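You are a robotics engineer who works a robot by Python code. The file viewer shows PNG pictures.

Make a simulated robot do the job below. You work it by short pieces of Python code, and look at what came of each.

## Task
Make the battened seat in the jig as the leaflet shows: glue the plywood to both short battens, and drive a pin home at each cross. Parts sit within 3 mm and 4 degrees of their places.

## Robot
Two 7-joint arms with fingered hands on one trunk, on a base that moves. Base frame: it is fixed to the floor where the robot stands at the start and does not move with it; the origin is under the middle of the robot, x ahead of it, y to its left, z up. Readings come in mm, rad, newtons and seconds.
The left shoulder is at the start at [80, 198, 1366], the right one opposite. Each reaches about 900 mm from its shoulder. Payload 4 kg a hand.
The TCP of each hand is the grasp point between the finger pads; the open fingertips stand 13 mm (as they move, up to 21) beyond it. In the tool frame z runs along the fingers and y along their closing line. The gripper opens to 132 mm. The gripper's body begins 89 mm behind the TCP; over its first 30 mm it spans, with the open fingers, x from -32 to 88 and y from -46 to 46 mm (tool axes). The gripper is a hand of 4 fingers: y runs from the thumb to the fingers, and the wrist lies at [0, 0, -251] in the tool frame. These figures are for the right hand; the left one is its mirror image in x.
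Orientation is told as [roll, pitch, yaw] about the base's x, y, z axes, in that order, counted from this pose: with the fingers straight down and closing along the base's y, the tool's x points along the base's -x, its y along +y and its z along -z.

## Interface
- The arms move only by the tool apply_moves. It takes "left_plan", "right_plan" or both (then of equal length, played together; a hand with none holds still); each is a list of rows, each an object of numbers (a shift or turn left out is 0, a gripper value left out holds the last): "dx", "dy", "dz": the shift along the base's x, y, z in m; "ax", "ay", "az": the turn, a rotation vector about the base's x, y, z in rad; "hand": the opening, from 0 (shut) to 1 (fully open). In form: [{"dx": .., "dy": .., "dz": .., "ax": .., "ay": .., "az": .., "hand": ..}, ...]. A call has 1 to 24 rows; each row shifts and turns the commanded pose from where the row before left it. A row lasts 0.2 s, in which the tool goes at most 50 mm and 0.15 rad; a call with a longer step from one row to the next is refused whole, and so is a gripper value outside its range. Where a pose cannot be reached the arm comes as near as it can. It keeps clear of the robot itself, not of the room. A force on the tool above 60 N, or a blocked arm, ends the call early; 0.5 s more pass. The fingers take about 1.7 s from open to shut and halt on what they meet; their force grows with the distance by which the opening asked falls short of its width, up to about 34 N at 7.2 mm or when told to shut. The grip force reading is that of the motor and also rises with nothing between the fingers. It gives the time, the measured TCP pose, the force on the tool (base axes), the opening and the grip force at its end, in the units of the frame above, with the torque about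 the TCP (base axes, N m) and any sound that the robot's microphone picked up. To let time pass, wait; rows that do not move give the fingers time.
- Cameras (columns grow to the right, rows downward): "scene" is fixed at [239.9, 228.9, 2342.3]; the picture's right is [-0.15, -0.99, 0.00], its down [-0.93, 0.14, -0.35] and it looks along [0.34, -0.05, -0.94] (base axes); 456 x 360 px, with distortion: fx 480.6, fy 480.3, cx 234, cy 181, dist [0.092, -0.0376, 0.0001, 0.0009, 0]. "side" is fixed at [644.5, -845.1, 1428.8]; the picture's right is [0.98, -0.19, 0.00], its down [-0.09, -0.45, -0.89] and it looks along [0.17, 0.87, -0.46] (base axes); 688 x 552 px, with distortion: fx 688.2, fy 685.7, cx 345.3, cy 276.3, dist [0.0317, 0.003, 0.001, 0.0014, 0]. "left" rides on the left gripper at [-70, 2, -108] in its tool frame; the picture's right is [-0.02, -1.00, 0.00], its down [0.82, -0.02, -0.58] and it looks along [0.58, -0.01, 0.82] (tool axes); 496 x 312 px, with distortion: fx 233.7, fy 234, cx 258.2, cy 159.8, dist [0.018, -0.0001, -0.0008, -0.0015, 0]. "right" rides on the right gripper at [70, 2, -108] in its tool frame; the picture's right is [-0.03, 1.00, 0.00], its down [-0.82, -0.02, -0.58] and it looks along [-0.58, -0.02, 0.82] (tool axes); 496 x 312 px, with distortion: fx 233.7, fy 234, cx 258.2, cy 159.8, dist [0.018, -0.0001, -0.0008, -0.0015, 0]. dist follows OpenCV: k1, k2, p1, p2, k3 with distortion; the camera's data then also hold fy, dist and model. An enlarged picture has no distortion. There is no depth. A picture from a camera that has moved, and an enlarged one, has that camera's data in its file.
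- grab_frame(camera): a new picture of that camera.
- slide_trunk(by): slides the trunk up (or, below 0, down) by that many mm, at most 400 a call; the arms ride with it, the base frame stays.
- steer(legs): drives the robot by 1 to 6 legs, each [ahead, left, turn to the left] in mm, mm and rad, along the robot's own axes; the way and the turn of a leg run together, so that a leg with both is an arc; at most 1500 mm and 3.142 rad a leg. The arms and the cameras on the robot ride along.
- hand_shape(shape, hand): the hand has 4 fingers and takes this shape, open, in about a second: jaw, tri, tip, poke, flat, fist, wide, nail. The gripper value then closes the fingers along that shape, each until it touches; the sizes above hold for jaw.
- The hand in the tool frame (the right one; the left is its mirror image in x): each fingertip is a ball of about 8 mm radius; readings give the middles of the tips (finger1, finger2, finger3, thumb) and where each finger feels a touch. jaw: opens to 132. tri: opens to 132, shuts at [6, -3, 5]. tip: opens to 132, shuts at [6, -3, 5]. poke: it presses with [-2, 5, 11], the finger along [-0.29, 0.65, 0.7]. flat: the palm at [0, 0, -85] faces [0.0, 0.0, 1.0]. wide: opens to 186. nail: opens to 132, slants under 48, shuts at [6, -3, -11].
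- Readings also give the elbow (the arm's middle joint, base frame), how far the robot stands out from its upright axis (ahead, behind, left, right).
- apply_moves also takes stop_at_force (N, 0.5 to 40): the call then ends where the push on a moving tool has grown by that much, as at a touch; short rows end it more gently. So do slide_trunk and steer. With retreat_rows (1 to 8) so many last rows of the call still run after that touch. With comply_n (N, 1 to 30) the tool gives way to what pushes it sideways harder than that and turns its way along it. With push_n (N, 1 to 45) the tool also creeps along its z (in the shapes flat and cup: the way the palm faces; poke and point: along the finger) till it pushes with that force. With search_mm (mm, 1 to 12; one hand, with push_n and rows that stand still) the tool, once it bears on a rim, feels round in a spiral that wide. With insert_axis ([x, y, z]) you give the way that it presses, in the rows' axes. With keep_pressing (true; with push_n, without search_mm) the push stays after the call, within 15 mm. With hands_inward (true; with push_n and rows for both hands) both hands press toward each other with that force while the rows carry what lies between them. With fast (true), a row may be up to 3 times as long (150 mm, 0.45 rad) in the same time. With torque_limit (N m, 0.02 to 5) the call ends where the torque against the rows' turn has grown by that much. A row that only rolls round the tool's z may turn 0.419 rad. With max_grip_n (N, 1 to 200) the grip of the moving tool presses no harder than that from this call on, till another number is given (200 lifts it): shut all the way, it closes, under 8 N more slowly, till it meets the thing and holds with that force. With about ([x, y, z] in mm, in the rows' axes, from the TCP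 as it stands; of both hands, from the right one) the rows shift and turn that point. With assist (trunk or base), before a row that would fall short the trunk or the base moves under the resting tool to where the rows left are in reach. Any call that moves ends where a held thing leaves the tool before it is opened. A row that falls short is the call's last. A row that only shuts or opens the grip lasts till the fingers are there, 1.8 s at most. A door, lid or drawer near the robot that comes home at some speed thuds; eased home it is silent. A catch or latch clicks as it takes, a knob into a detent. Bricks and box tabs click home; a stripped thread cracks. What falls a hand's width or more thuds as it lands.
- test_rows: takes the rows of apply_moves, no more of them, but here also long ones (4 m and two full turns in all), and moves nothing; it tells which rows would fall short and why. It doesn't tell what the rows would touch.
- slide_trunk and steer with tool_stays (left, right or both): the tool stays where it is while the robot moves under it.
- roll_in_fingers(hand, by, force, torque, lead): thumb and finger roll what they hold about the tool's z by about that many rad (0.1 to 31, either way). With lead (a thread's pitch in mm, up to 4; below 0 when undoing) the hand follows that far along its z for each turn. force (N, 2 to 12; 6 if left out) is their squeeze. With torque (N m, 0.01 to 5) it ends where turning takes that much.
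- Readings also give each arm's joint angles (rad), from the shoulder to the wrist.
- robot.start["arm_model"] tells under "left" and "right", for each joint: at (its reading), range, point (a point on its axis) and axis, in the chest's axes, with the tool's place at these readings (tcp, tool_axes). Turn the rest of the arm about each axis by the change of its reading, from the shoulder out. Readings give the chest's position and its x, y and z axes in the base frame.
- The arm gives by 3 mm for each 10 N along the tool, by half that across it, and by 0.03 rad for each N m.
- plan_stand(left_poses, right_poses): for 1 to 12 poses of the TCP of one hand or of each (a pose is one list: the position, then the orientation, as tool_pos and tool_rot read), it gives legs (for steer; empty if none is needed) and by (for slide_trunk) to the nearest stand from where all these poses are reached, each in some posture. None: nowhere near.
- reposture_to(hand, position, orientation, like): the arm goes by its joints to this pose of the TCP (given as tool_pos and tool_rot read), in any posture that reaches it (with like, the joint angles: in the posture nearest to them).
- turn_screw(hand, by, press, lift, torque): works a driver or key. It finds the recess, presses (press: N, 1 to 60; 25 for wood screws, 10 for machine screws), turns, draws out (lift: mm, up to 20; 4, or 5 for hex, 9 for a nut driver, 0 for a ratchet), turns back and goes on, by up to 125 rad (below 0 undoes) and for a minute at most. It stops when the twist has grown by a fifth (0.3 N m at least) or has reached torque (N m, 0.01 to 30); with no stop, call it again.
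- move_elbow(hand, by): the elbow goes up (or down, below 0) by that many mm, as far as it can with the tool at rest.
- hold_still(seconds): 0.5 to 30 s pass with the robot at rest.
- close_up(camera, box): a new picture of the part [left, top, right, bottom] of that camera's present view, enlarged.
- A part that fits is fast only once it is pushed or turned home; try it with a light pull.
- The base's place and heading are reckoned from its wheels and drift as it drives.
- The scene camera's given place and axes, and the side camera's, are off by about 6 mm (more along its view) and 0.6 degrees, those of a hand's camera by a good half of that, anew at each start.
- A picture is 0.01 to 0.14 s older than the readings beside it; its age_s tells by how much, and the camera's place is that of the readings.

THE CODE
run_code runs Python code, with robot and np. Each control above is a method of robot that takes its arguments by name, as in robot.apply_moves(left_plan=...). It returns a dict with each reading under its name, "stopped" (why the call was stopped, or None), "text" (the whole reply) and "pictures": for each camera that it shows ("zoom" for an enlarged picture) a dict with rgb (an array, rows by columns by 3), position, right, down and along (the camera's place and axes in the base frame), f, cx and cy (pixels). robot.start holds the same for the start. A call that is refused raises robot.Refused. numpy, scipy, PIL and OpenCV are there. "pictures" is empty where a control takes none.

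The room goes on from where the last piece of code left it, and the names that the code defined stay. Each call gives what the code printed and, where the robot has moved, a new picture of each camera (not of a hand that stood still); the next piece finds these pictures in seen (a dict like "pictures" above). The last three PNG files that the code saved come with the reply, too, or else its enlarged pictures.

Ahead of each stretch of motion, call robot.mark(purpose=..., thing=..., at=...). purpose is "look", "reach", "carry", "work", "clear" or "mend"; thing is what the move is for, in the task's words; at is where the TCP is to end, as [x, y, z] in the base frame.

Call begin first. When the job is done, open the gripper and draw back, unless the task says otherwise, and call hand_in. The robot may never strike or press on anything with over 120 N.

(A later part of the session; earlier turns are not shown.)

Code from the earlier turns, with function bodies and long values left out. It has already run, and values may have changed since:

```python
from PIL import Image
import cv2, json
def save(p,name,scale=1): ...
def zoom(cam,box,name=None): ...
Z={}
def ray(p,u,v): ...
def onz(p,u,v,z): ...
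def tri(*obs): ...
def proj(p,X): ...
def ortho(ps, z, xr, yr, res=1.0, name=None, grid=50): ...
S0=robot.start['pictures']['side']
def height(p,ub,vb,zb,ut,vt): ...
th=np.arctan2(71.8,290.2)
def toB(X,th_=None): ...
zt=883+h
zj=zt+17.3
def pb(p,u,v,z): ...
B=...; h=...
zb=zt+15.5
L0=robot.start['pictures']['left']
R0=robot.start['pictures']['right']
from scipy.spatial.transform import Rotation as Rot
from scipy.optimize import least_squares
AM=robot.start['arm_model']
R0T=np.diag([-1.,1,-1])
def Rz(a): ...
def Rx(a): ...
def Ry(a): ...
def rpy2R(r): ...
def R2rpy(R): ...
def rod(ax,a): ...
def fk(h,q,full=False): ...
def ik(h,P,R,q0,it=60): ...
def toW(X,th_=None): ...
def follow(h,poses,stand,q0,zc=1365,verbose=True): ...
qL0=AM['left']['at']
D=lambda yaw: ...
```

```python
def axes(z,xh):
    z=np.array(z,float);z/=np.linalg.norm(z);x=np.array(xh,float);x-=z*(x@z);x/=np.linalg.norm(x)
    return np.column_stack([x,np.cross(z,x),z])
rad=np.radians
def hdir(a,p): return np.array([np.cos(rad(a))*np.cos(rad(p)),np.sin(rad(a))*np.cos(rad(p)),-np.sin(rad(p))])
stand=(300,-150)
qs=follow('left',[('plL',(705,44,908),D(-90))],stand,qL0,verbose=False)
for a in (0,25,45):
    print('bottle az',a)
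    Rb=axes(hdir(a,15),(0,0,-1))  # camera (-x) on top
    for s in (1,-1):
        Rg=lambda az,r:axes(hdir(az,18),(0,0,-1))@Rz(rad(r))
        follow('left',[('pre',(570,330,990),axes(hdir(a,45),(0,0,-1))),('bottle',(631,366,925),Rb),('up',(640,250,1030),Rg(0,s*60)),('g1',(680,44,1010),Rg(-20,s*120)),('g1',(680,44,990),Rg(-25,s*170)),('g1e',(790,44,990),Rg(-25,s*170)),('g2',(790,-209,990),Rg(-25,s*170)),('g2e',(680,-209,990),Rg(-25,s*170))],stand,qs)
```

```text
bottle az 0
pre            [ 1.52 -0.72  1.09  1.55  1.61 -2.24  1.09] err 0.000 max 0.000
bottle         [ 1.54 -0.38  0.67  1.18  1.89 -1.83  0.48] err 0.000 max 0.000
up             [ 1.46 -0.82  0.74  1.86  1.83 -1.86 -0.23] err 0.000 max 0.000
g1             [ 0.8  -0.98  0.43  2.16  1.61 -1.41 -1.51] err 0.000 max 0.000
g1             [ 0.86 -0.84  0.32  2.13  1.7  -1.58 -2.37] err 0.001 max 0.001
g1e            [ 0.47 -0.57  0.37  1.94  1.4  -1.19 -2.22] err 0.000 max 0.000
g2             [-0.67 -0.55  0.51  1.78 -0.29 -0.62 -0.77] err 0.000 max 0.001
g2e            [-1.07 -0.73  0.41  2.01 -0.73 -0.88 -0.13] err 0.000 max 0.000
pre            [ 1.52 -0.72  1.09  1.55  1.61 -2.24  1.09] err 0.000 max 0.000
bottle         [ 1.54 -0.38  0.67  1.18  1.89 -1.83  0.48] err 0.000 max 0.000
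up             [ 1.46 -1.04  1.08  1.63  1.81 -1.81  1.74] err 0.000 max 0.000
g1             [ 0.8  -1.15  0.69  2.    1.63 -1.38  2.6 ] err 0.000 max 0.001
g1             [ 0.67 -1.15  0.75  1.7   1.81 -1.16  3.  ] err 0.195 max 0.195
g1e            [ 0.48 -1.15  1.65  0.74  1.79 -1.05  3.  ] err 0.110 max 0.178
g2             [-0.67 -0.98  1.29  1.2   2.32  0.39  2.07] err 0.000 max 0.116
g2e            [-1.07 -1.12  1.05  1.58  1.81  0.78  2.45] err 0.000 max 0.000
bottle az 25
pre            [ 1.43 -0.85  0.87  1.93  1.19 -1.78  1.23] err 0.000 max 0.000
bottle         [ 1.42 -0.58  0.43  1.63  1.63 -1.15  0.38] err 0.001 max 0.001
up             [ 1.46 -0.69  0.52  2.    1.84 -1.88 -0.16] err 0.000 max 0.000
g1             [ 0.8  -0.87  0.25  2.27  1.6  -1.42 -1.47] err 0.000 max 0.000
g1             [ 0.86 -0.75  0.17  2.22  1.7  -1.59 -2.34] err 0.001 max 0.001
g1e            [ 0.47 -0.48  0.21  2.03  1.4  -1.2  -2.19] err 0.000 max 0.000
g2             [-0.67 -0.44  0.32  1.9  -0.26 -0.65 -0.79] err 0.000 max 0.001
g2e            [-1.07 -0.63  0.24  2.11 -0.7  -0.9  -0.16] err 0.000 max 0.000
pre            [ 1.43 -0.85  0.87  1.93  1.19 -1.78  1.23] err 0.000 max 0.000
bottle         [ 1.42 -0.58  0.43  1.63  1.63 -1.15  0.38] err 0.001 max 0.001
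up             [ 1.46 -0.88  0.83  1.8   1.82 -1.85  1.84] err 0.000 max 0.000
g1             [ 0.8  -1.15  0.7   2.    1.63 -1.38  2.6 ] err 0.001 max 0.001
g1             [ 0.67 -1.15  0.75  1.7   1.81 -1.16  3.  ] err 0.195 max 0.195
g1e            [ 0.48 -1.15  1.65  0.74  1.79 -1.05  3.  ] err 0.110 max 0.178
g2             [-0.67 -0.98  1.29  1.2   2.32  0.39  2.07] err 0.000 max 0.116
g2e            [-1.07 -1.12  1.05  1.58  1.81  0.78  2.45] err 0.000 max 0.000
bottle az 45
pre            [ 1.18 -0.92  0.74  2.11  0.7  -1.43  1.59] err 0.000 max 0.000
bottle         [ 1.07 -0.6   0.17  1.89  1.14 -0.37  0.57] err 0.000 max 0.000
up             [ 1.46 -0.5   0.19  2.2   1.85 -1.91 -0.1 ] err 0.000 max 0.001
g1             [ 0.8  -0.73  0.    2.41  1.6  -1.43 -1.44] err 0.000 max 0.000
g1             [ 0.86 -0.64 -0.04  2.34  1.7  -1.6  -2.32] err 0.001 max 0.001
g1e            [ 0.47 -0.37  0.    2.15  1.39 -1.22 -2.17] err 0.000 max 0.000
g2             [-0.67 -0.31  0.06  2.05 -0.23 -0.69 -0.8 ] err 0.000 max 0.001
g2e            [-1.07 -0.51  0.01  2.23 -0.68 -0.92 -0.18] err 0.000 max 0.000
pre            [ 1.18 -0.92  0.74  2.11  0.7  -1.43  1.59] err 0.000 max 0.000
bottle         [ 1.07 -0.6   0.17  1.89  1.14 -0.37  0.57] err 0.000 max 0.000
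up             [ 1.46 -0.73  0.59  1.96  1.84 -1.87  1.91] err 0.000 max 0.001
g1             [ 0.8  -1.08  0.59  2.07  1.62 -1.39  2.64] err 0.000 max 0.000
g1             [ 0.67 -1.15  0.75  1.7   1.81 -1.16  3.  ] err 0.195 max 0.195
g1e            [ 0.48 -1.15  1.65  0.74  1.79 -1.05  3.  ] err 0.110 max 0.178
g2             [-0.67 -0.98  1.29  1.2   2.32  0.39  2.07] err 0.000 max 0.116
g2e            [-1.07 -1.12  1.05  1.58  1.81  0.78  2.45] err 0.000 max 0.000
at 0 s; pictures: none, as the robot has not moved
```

```python
tgt=toW([290,-155,0])[:2]; x0,y0,h0=robot.start['robot x, y, heading']
dth=th-h0
V=np.array([[np.sin(dth)/dth,-(1-np.cos(dth))/dth],[(1-np.cos(dth))/dth,np.sin(dth)/dth]])
leg=np.linalg.solve(V,tgt-np.array([x0,y0]));print(tgt,leg)
robot.mark(purpose='reach',thing='long batten',at=list(toW([646,236,986])))
r=robot.steer(legs=[[float(leg[0]),float(leg[1]),float(dth)]])
print(r['text'])
```

```text
[318.7 -80.8] [ 307.7 -121.8]
t: 2.9
left_tool_pos: [571.8, 383.0, 987.0]
left_tool_rot: [0.001, 0.001, 0.242]
left_contact_force: [0.1, 0.2, 0.1]
left_torque: [-0.02, 0.0, 0.03]
left_finger_gap: 131.8
left_grasp_force: 0.0
left_shape: jaw
left_fingertips: [[-17.8, 73.9, 5.4], [17.9, 74.1, 4.7], [17.8, -73.9, 5.3], [-17.9, -73.4, 5.1]]
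left_joint angles: [0.609, -0.688, 1.527, 1.141, 1.075, -2.615, 2.037]
left_elbow: [377.8, 160.2, 1150.4]
right_tool_pos: [701.3, -15.4, 986.5]
right_tool_rot: [-0.003, 0.003, 0.242]
right_contact_force: [0.4, 0.0, 0.3]
right_torque: [0.0, -0.01, 0.03]
right_finger_gap: 132.1
right_grasp_force: 0.1
right_shape: jaw
right_fingertips: [[18.1, 73.7, 5.3], [-17.1, 73.6, 5.1], [-17.7, -74.1, 5.0], [18.1, -74.0, 5.4]]
right_joint angles: [-0.51, -0.503, 1.302, 1.26, 1.847, 2.861, 0.784]
right_elbow: [491.5, -211.1, 1126.8]
trunk travel left (down, up): [-775.0, 65.0]
robot x, y, heading: [318.4, -79.9, 0.242]
stands out: [453.0, 275.0, 474.0, 315.0]
chest position: [320.7, -81.2, 1366.3]
chest axes: [[0.9706, 0.2409, -0.0021], [-0.2409, 0.9706, -0.0004], [0.002, 0.0009, 1.0]]
at 3 s; pictures: scene, right, left, side
```

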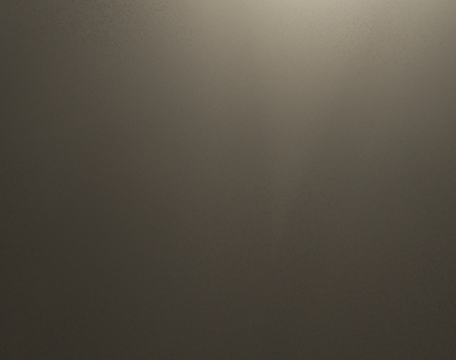

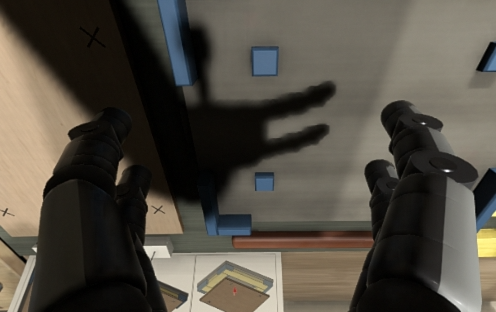

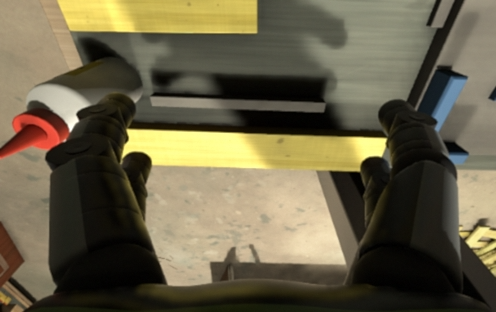

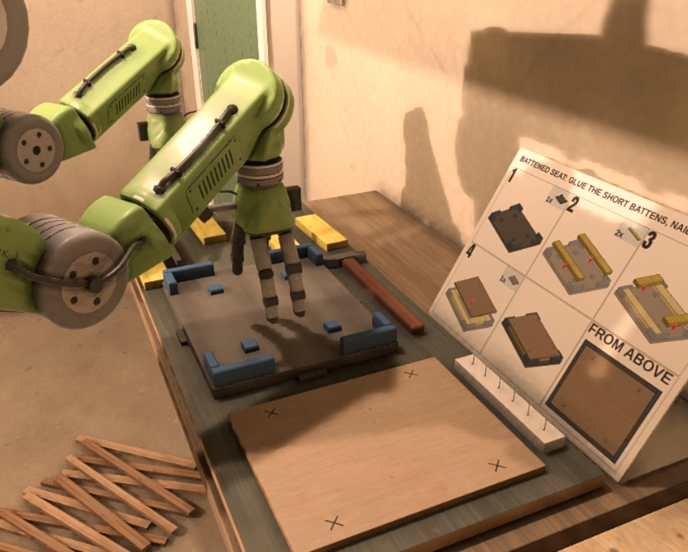

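```python
RB=Rz(-th)
def pB(p):
    q=dict(p)
    for k in ('position','right','down','along'): q[k]=RB@np.array(p[k],float)
    return q
state={}
def upd(r):
    for k,v in r.items():
        if k not in ('pictures','text'): state[k]=v
    return r
upd(r)
def pose(h,s=None):
    s=state if s is None else s
    return RB@np.array(s[h+'_tool_pos'],float),RB@rpy2R(s[h+'_tool_rot'])
def tips(h,s=None):
    s=state if s is None else s
    P,R=pose(h,s);return P+np.array(s[h+'_fingertips'])@R.T
def zb_(cam,box,name=None):
    p=pB(zoom(cam,box,name))
    if cam in('left','right'): p['tool']=pose(cam);p['tips']=np.array(state[cam+'_fingertips'])
    p['cam']=cam
    return p
def fr(cam,name=None,scale=1):
    p=pB(robot.grab_frame(camera=cam)['pictures'][cam])
    if cam in('left','right'): p['tool']=pose(cam);p['tips']=np.array(state[cam+'_fingertips'])
    p['cam']=cam
    if name: save(p,name,scale)
    return p
def draw(p,pts,name,scale=1,rad_=None,lines=()):
    im=np.asarray(p['rgb']).astype(np.uint8).copy()
    if scale!=1: im=cv2.resize(im,None,fx=scale,fy=scale,interpolation=cv2.INTER_CUBIC)
    f=lambda uv:tuple(int(round(((c+0.5)*scale-0.5)*16)) for c in uv)
    for X in pts:
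        uv=proj(p,X)
        if np.abs(uv).max()>5000: continue
        rr=3 if rad_ is None else rad_*p['f']/((np.array(X)-p['position'])@p['along'])*scale
        cv2.circle(im,f(uv),int(rr*16),(0,255,0),1,cv2.LINE_AA,4)
    for L in lines:
        for a,b in zip(L[:-1],L[1:]):
            cv2.line(im,f(proj(p,a)),f(proj(p,b)),(255,0,255),1,cv2.LINE_AA,4)
    Image.fromarray(im).save(name)
print(pose('left'),pose('right'));print(tips('right'))
Z['h1']=zb_('side',[215,225,335,330]);draw(Z['h1'],tips('right'),'a.png',rad_=8)
Z['R1']=fr('right');draw(Z['R1'],tips('right'),'b.png',2,8)
Z['L1']=fr('left');draw(Z['L1'],tips('left'),'c.png',2,8)
```

```text
(array([647. , 234.5, 987. ]), array([[-1.,  0., -0.],
       [ 0.,  1.,  0.],
       [ 0.,  0., -1.]])) (array([ 677.1, -183.4,  986.5]), array([[-1.,  0., -0.],
       [ 0.,  1., -0.],
       [ 0., -0., -1.]]))
[[ 659.  -109.7  981. ]
 [ 694.2 -109.8  981.1]
 [ 694.7 -257.5  981.7]
 [ 658.9 -257.4  981.4]]
at 3 s; pictures: a.png, b.png, c.png
```

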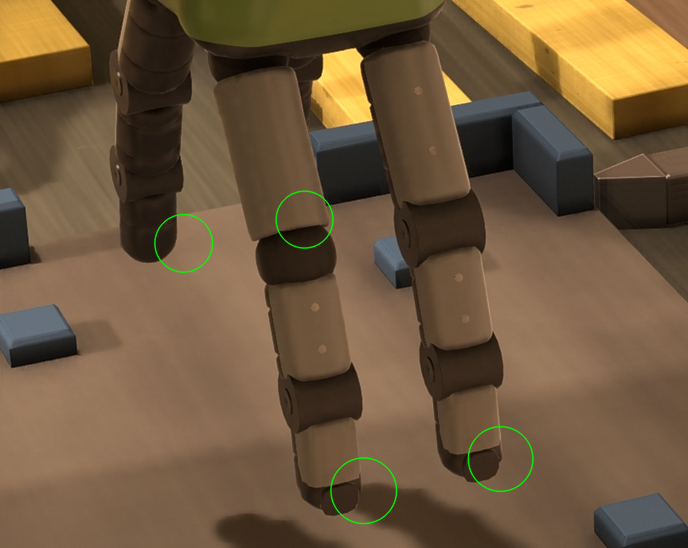

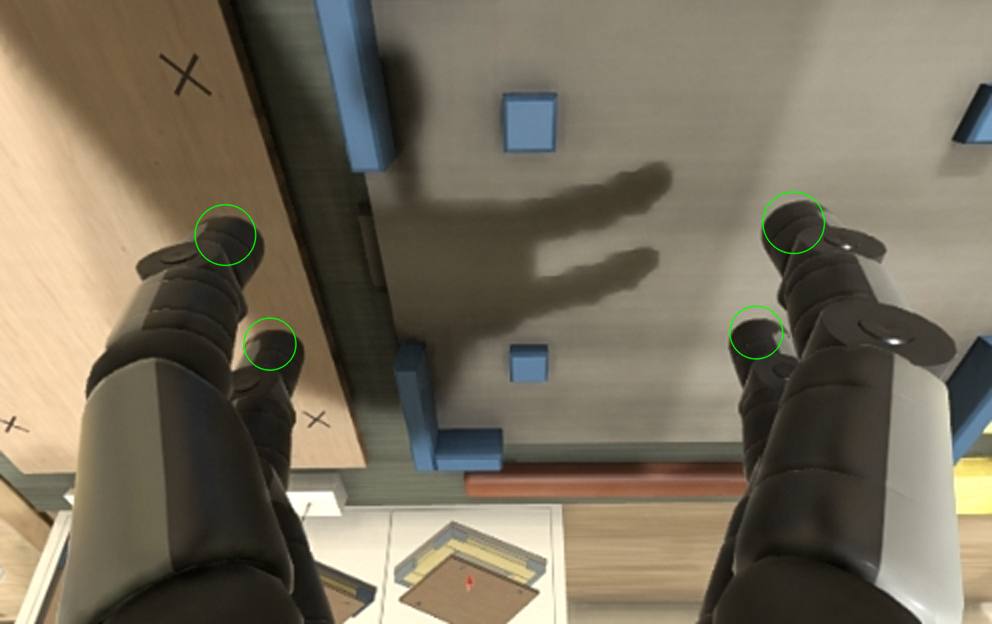

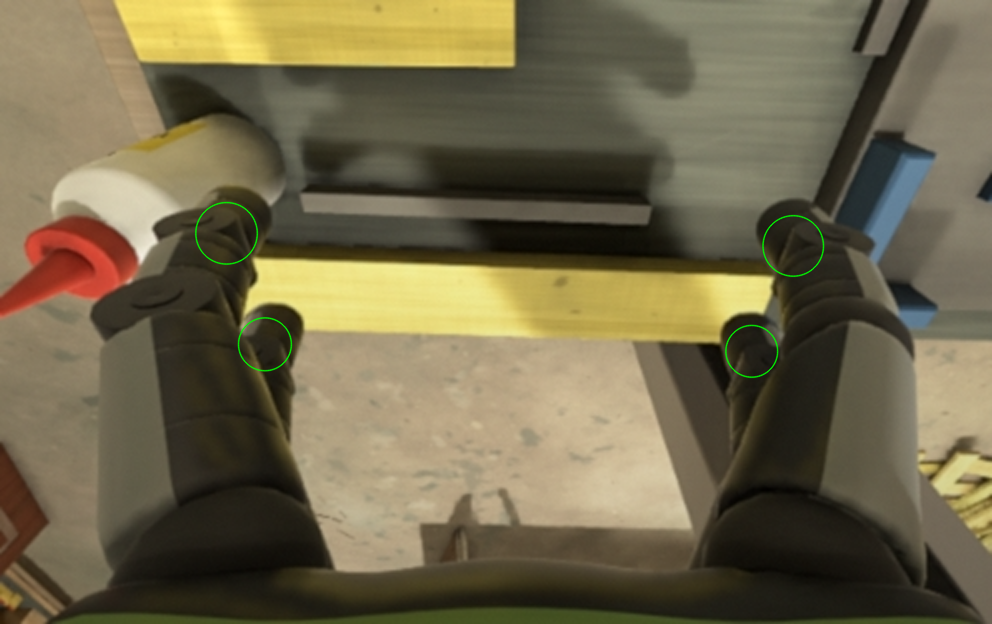

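```python
def mosaic(ims,name,cols=2):
    h=max(i.shape[0] for i in ims);w=max(i.shape[1] for i in ims);rows=(len(ims)+cols-1)//cols
    o=np.zeros((h*rows,w*cols,3),np.uint8)
    for k,i in enumerate(ims): o[(k//cols)*h:(k//cols)*h+i.shape[0],(k%cols)*w:(k%cols)*w+i.shape[1]]=i
    Image.fromarray(o).save(name)
def gam(im,g=0.6): return ((np.asarray(im)/255.)**g*255).astype(np.uint8)
def tipzooms(h):
    base=fr(h);out=[]
    for X in tips(h):
        u,v=proj(base,X)
        out.append(zb_(h,[int(u-41),int(v-26),int(u+42),int(v+26)]))
    return out
TZ={'right':tipzooms('right'),'left':tipzooms('left')}
for h,n in (('right','a.png'),('left','b.png')):
    ims=[]
    for p in TZ[h]:
        q=dict(p);q['rgb']=gam(p['rgb']);draw(q,tips(h),'t.png',1,8);ims.append(np.array(Image.open('t.png')))
    mosaic(ims,n)
import os;os.remove('t.png')
```

```text
at 3 s; pictures: a.png, b.png
```

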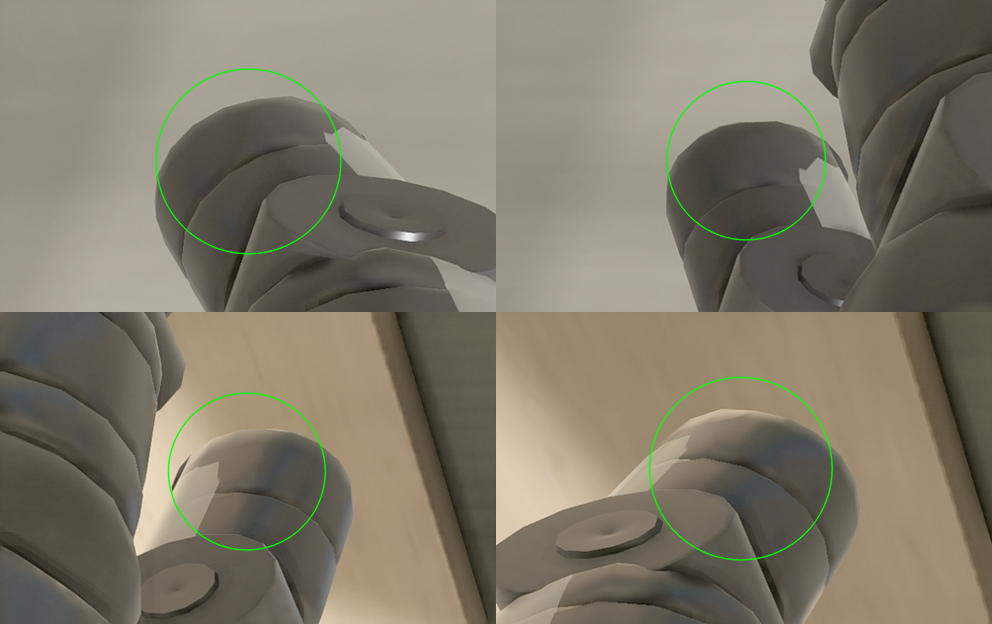

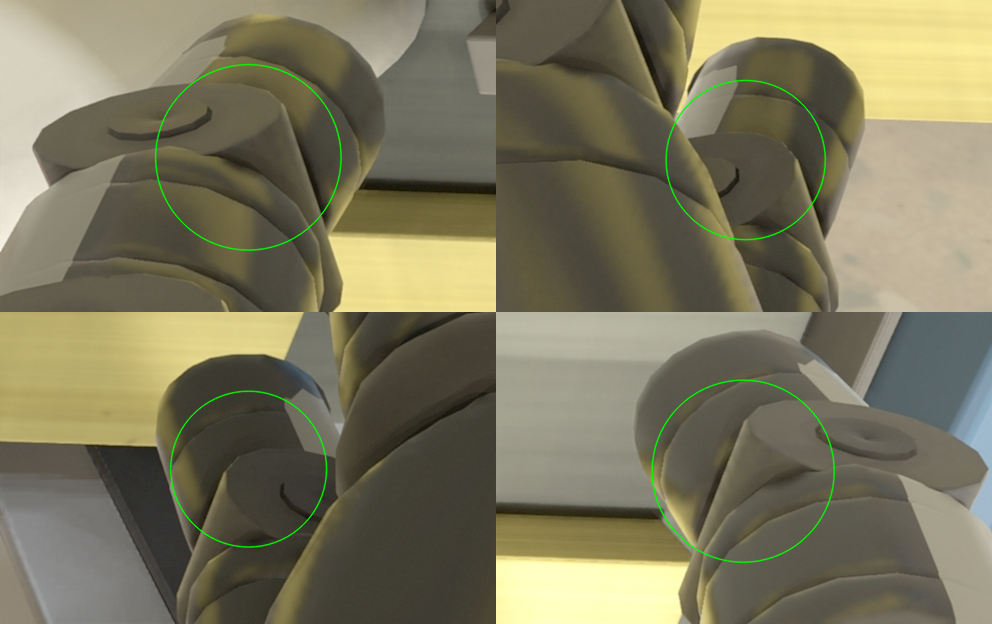

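```python
from scipy.ndimage import map_coordinates, gaussian_filter
CAL={'left':np.zeros(6),'right':np.zeros(6),'side':np.zeros(6)}
def cor(p,cal=None):
    cal=CAL if cal is None else cal
    c=cal[p['cam']];q=dict(p)
    Rt=p['tool'][1] if p['cam']!='side' else np.eye(3)
    dR=Rot.from_rotvec(Rt@c[3:]/1000).as_matrix()
    q['position']=p['position']+Rt@c[:3]
    for k in('right','down','along'): q[k]=dR@p[k]
    return q
def edge_refine(p,uv,n,w=5,sig=1.0):
    if '_g' not in p: p['_g']=gaussian_filter(np.asarray(p['rgb']).astype(float),(sig,sig,0))
    s=np.arange(-w,w+0.01,0.25);pts=np.array(uv)[None]+s[:,None]*np.array(n)[None]
    prof=np.stack([map_coordinates(p['_g'][...,c],[pts[:,1],pts[:,0]],order=1,mode='nearest') for c in range(3)],1)
    g=np.linalg.norm(prof[4:]-prof[:-4],axis=1);i=np.argmax(g)
    m=(g>0.8*g[i])&(np.abs(np.arange(len(g))-i)<8)
    ss=(s[2:-2][m]*g[m]).sum()/g[m].sum()
    return np.array(uv)+ss*np.array(n),g[i]
tp={'right':[[(156,200),(160,165),(178,135),(215,110),(255,99),(290,97)],[(171,200),(174,170),(190,145),(215,129),(250,122),(280,122),(305,131)],[(352,195),(347,165),(330,143),(300,125),(265,118),(235,118),(210,128)],[(362,200),(357,170),(338,138),(305,114),(265,101),(230,97)]],
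'left':[[(384,115),(378,85),(358,55),(325,30),(285,17),(255,14)],[(368,110),(362,83),(345,60),(315,44),(285,38),(260,38),(235,47)],[(157,115),(163,87),(180,66),(210,49),(240,43),(265,43),(290,52)],[(139,120),(145,88),(165,57),(200,32),(240,21),(268,18)]]}
nomtips={'right':np.array([[18,74,5.2],[-17.8,74,5],[-17.8,-74,5],[18,-74,5.2]])}
TIPOBS=[]
for h in tp:
    for i,L in enumerate(tp[h]):
        p=TZ[h][i];L=np.array(L,float);c=np.array([L[:,0].mean(),L[0,1]]);c[0]=L[0,0]+np.sign(L[-1,0]-L[0,0])*95
        for uv in L:
            n=(uv-c)/np.linalg.norm(uv-c);e,g=edge_refine(p,uv,n,4)
            TIPOBS.append((p,i,e))
def tipres(cal,rr,obs=None):
    out=[]
    for p,i,e in (TIPOBS if obs is None else obs):
        q=cor(p,cal);o,d=ray(q,*e);X=p['tool'][0]+p['tool'][1]@p['tips'][i]
        out.append(np.linalg.norm(np.cross(X-o,d))-rr)
    return np.array(out)
def f(x):
    cal={'left':x[:6],'right':x[6:12]}
    return np.r_[tipres(cal,x[12])/0.3,x[:3]/3,x[3:6]/6,x[6:9]/3,x[9:12]/6,(x[12]-8)/0.3]
s=least_squares(f,np.r_[np.zeros(12),8]);print(np.round(s.x,2),np.round(f(s.x)[:-13]*0.3,2))
CAL['left']=s.x[:6].copy();CAL['right']=s.x[6:12].copy()
Z['R2']=zb_('right',[60,0,310,157],'a.png')
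Z['R3']=zb_('right',[140,150,300,251],'b.png')
Z['L2']=zb_('left',[370,20,496,180],'c.png')
```

```text
[ 2.1 -0.1 -5.  -6.8 -3.6  1.7  1.8  0.1  1.5  6.2 11.1  4.4  8.4] [-0.2  0.1  0.3  0.3  0.4  0.5  0.1  0.2 -0.  -0.2 -0.6 -0.5 -0.4  0.3  0.4  0.3  0.  -0.4 -0.4 -0.4 -0.5 -0.1  0.1  0.1  0.3  0.5 -0.4 -0.2  0.1
  0.2  0.1  0.3  0.2  0.4  0.2  0.  -0.3 -0.2 -0.2  0.1  0.2  0.1 -0.2 -0.5 -0.3 -0.3 -0.3  0.1  0.2  0.3  0.3  0.4]
at 3 s; pictures: a.png, b.png, c.png
```

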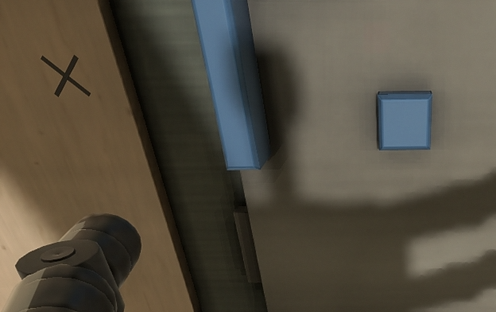

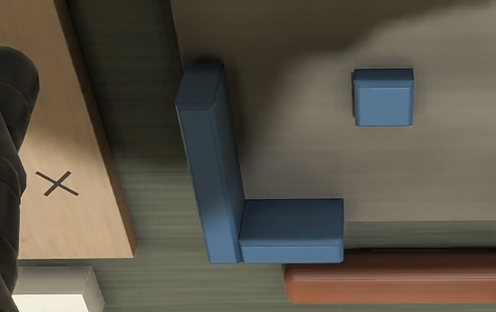

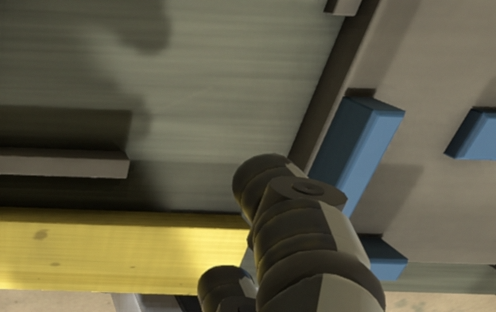

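```python
from scipy.interpolate import CubicSpline, PchipInterpolator
def hand_now(h): return float(np.clip(state[h+'_finger_gap']/132,0,1))
HC={'left':1.0,'right':1.0}
def path(h,wps,n=None,vmax=45,wmax=0.14,start=None,ease=True,hand0=None):
    """wps: list of (P,R,hand or None); gives samples (P,R,hand)"""
    P0,R0=pose(h) if start is None else start
    Ps=[np.array(P0,float)];Rs=[R0];Hs=[HC[h] if hand0 is None else hand0]
    for w in wps:
        Ps.append(np.array(w[0],float));Rs.append(Rs[-1] if w[1] is None else w[1]);Hs.append(Hs[-1] if len(w)<3 or w[2] is None else w[2])
    rv=[Rot.from_matrix(Rs[i+1]@Rs[i].T).as_rotvec() for i in range(len(Ps)-1)]
    seg=[max(np.linalg.norm(Ps[i+1]-Ps[i])/vmax,np.linalg.norm(rv[i])/wmax,0.3) for i in range(len(Ps)-1)]
    T=np.r_[0,np.cumsum(seg)]
    sp=PchipInterpolator(T,np.array(Ps)) if len(Ps)>2 else (lambda t:Ps[0]+(Ps[1]-Ps[0])*t/T[-1])
    def at(t):
        i=min(np.searchsorted(T,t,side='right')-1,len(seg)-1);a=(t-T[i])/seg[i]
        return np.array(sp(t)),Rot.from_rotvec(rv[i]*a).as_matrix()@Rs[i],Hs[i]+(Hs[i+1]-Hs[i])*a
    tt=np.linspace(0,T[-1],400);S=[at(t) for t in tt]
    c=np.r_[0,np.cumsum([max(np.linalg.norm(S[i+1][0]-S[i][0])/vmax,np.linalg.norm(Rot.from_matrix(S[i+1][1]@S[i][1].T).as_rotvec())/wmax,1e-4) for i in range(399)])]
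    def prof(n):
        w=np.ones(n)
        if ease and n>=3: w[0]=0.45;w[-1]=0.35
        if ease and n>=6: w[1]=0.85;w[-2]=0.7
        return w
    if n is None:
        n=1
        while prof(n).sum()<c[-1]: n+=1
    w=prof(n);s=np.cumsum(w)/w.sum()*c[-1]
    return [(Ps[0],Rs[0],Hs[0])]+[at(np.interp(x,c,tt)) for x in s]
def torows(S):
    rows=[]
    for a,b in zip(S[:-1],S[1:]):
        d=RB.T@(b[0]-a[0])/1000;w=RB.T@Rot.from_matrix(b[1]@a[1].T).as_rotvec()
        row=dict(dx=float(d[0]),dy=float(d[1]),dz=float(d[2]),ax=float(w[0]),ay=float(w[1]),az=float(w[2]))
        if b[2] is not None and abs(b[2]-a[2])>1e-6: row['hand']=float(np.clip(b[2],0,1))
        rows.append(row)
    return rows
def rep(r,hs=('left','right')):
    print('t',r['t'],'stopped',r['stopped'])
    for h in hs:
        P,R=pose(h)
        print(h,P,'rpy',np.degrees(R2rpy(R)),'F',RB@np.array(state[h+'_contact_force']),'T',np.round(RB@np.array(state[h+'_torque']),2).tolist(),'gap',state[h+'_finger_gap'],'grip',state[h+'_grasp_force'],'q',state[h+'_joint angles'])
    known=('t:','left_tool','right_tool','left_contact_force:','right_contact_force:','left_torque','right_torque','left_finger_gap','right_finger_gap','left_grasp','right_grasp','left_shape','right_shape','left_fingertips','right_fingertips','left_joint','right_joint','left_elbow','right_elbow','trunk travel','robot x','stands out','chest','at ')
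    for l in r['text'].split('\n'):
        if not l.startswith(known): print('  >',l)
def plans(left=None,right=None,**kw):
    W={h:w for h,w in(('left',left),('right',right)) if w is not None}
    S={h:path(h,w,**kw) for h,w in W.items()}
    n=max(len(s)-1 for s in S.values());kw=dict(kw);kw['n']=n
    S={h:path(h,w,**kw) for h,w in W.items()}
    return S
def run(S,quiet=False,**kw):
    rows={h:torows(s) for h,s in S.items()};n=len(next(iter(rows.values())))
    k=int(np.ceil(n/24));m=int(np.ceil(n/k))
    for i in range(0,n,m):
        r=upd(robot.apply_moves(**{h+'_plan':v[i:i+m] for h,v in rows.items()},**kw))
        if r['stopped']: break
    for h,s in S.items(): HC[h]=s[-1][2]
    if not quiet: rep(r,tuple(S))
    return r
def test(S):
    rows={h:torows(s) for h,s in S.items()};n=len(next(iter(rows.values())))
    if n>24:
        k=int(np.ceil(n/24));rows={h:torows(s[::k]+([s[-1]] if n%k else [])) for h,s in S.items()}
    print(n,'rows:',robot.test_rows(**{h+'_plan':v for h,v in rows.items()})['text'])
def mark(purpose,thing,at): robot.mark(purpose=purpose,thing=thing,at=[float(x) for x in RB.T@np.array(at,float)])
RplyR=Rx(rad(15))@D(0)
print(RplyR[:,2])
S=plans(left=[((570,240,945),D(-90),66/132)],right=[((725,-500,990),RplyR,60/132)])
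test(S)
mark('reach','long batten',(566,241,890))
r=run(S)
```

```text
[ 0.   0.3 -1. ]
13 rows: every row is in reach
left fingertips at the last pose, as now bent (base frame): [[571.0, 369.0, 941.0], [562.0, 404.0, 940.0], [418.0, 368.0, 940.0], [427.0, 333.0, 940.0]]
right fingertips at the last pose, as now bent (base frame): [[788.0, -245.0, 1005.0], [823.0, -237.0, 1005.0], [857.0, -375.0, 966.0], [822.0, -384.0, 966.0]]
t 6.0 stopped None
left [569.9 239.8 945.1] rpy [  0.1   0.1 -90.2] F [-0.6  0.6 -0.5] T [-0.02, -0.03, 0.01] gap 61.7 grip 0.0 q [0.782, -0.632, 0.99, 1.693, 1.253, -2.813, 0.466]
right [ 724.4 -501.4  989.7] rpy [15.1 -0.1  0.1] F [-0.5  0.2 -0.7] T [0.01, 0.01, 0.0] gap 44.9 grip 0.0 q [0.541, -0.34, 1.477, 0.752, 2.238, 2.707, -0.033]
  > left joints allow a turn about the tool's z of: [3.491, 0.0]
  > right joints allow a turn about the tool's z of: [3.142, -2.967]
at 6 s; pictures: scene, right, left, side
```

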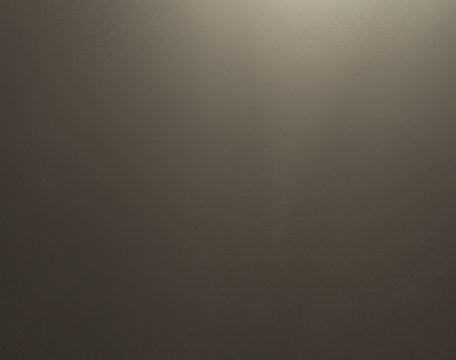

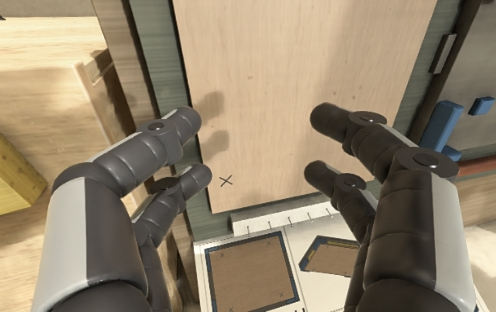

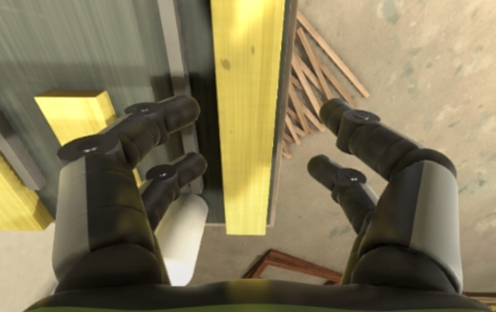

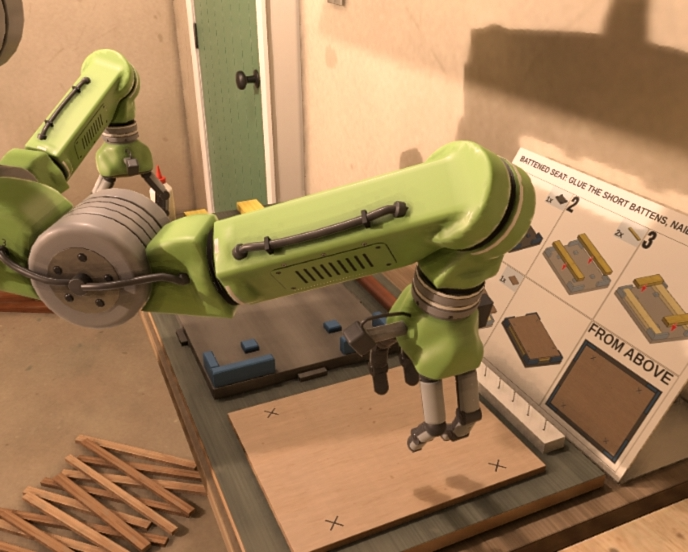

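```python
print(state['left_fingertips'],state['right_fingertips'],state['chest position'])
Z['h2']=zb_('side',[345,340,505,468]);q=dict(Z['h2']);q['rgb']=gam(q['rgb'],0.8);draw(q,tips('right'),'a.png',rad_=8)
Z['L3']=zb_('left',[130,90,370,241],'b.png')
Z['R4']=zb_('right',[180,160,380,286],'c.png')
Z['L4']=zb_('left',[130,0,370,151]);Z['L5']=zb_('left',[0,80,200,240])
Z['R5']=zb_('right',[376,20,496,180]);Z['R6']=fr('right');Z['L6']=fr('left')
```

```text
[[-18.2, 35.9, 5.4], [18.0, 36.0, 4.8], [18.3, -37.1, 4.8], [-18.3, -39.6, 4.9]] [[18.0, 27.2, 3.7], [-17.8, 26.7, 4.1], [-17.8, -26.7, 4.0], [18.4, -28.8, 4.0]] [319.4, -81.1, 1369.0]
at 6 s; pictures: a.png, b.png, c.png
```

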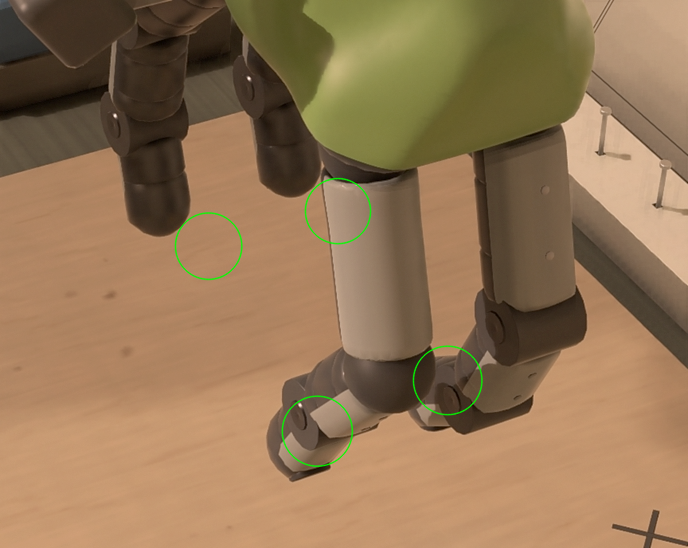

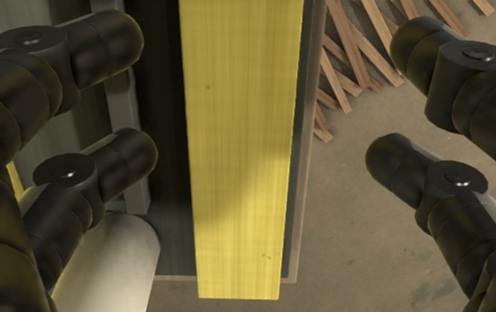

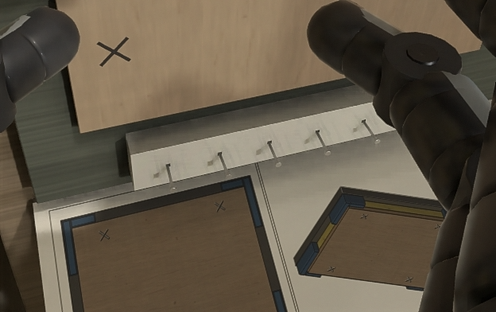

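```python
g=robot.grab_frame(camera='right');print(g.keys(),g['text'])
print(g['pictures']['right']['position'],r['pictures']['right']['position'])
r=upd(robot.hold_still(seconds=0.5));rep(r);print(state['left_fingertips'],state['right_fingertips'])
```

```text
dict_keys(['stopped', 'text', 'taken', 'pictures']) taken
Traceback (most recent call last):
  File "code18", line 3, in <module>
    print(g['pictures']['right']['position'],r['pictures']['right']['position'])
                                             ~~~~~~~~~~~~~^^^^^^^^^
KeyError: 'right'
at 6 s; pictures: none, as the robot has not moved
```

```python
r=upd(robot.hold_still(seconds=0.5));rep(r);print(state['left_fingertips'],state['right_fingertips'])
for k in ('L3','R4','L6','R6'):
    p=Z[k];P,R=pose(p['cam']);print(k,R.T@(p['position']-P),np.round(R.T@p['along'],4).tolist(),np.round(R.T@p['right'],4).tolist(), p['tool'][1].T@(p['position']-p['tool'][0]))
for k in ('L1','R1'):
    p=Z[k];P,R=p['tool'];print(k,R.T@(p['position']-P),np.round(R.T@p['along'],4).tolist(),np.round(R.T@p['right'],4).tolist())
```

```text
t 6.7 stopped None
left [570.8 238.4 944.9] rpy [  0.   -0.1 -90. ] F [-0.3  0.2  0.2] T [-0.03, -0.01, -0.01] gap 65.3 grip 0.1 q [0.784, -0.63, 0.99, 1.689, 1.253, -2.813, 0.468]
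right [ 724.5 -501.3  989.8] rpy [15.1 -0.1  0. ] F [ 0.2 -1.1  0.4] T [-0.0, 0.02, 0.02] gap 58.8 grip 0.1 q [0.541, -0.34, 1.477, 0.752, 2.238, 2.707, -0.033]
  > left_mean force: [0.1, 0.23, 0.01]
  > right_mean force: [0.24, 0.21, -0.48]
[[-17.8, 40.3, 4.9], [17.8, 40.7, 4.5], [17.2, -40.7, 5.2], [-17.9, -41.2, 4.8]] [[18.0, 37.8, 5.0], [-17.8, 37.3, 4.4], [-18.1, -38.2, 5.2], [18.4, -37.6, 5.8]]
L3 [ -70.     1.1 -108.2] [0.5802, -0.0138, 0.8144] [-0.0242, -0.9997, 0.0002] [ -71.3    2.3 -108.2]
R4 [  70.     2.5 -109.9] [-0.5751, -0.0122, 0.818] [-0.0237, 0.9997, -0.0018] [  69.9    2.7 -110. ]
L6 [ -70.     1.1 -108.2] [0.5802, -0.0138, 0.8144] [-0.0242, -0.9997, 0.0002] [ -71.3    2.3 -108.2]
R6 [  70.     2.5 -109.9] [-0.5751, -0.0122, 0.818] [-0.0237, 0.9997, -0.0018] [  69.9    2.7 -110. ]
L1 [ -71.4    0.8 -106.8] [0.5774, -0.0163, 0.8164] [-0.0246, -0.9997, -0.0026]
R1 [  69.2    3.1 -108.3] [-0.5767, -0.0113, 0.8169] [-0.0233, 0.9998, -0.0027]
at 7 s; pictures: scene, side
```

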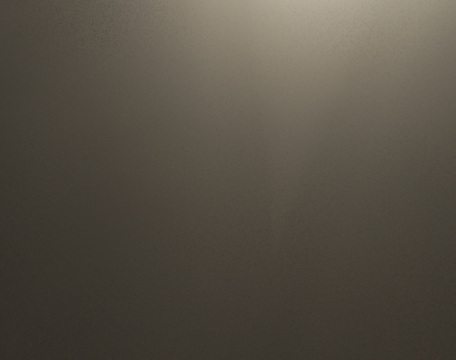

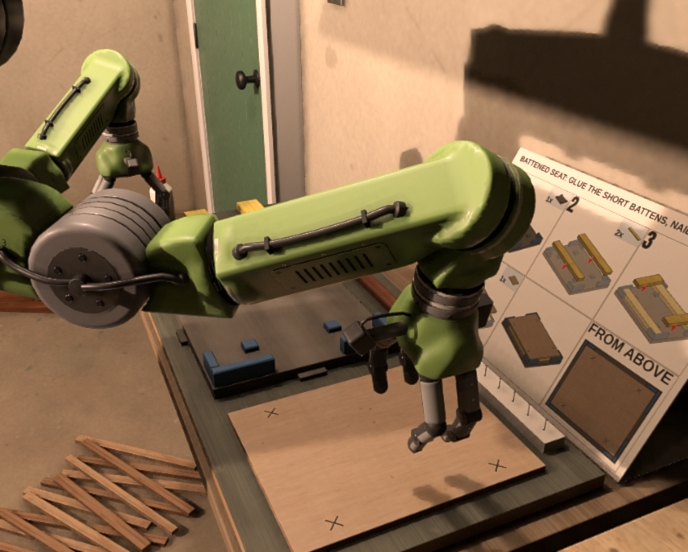

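```python
for k in ('L3','R4','L4','L5','R5','R6','L6'):
    Z[k]['tool']=pose(Z[k]['cam']);Z[k]['tips']=np.array(state[Z[k]['cam']+'_fingertips'])
mosaic([Z['L4']['rgb'],Z['L5']['rgb'],gam(Z['R5']['rgb'],0.8),gam(Z['L3']['rgb'],0.6)],'a.png')
Z['R7']=zb_('right',[150,90,370,228]);Z['R8']=zb_('right',[200,195,283,247]);Z['R9']=zb_('right',[270,190,353,242]);Z['L7']=zb_('left',[20,70,130,139])
mosaic([gam(Z['R7']['rgb'],0.7),Z['R8']['rgb'],Z['R9']['rgb'],Z['L7']['rgb']],'b.png')
```

```text
at 7 s; pictures: a.png, b.png
```

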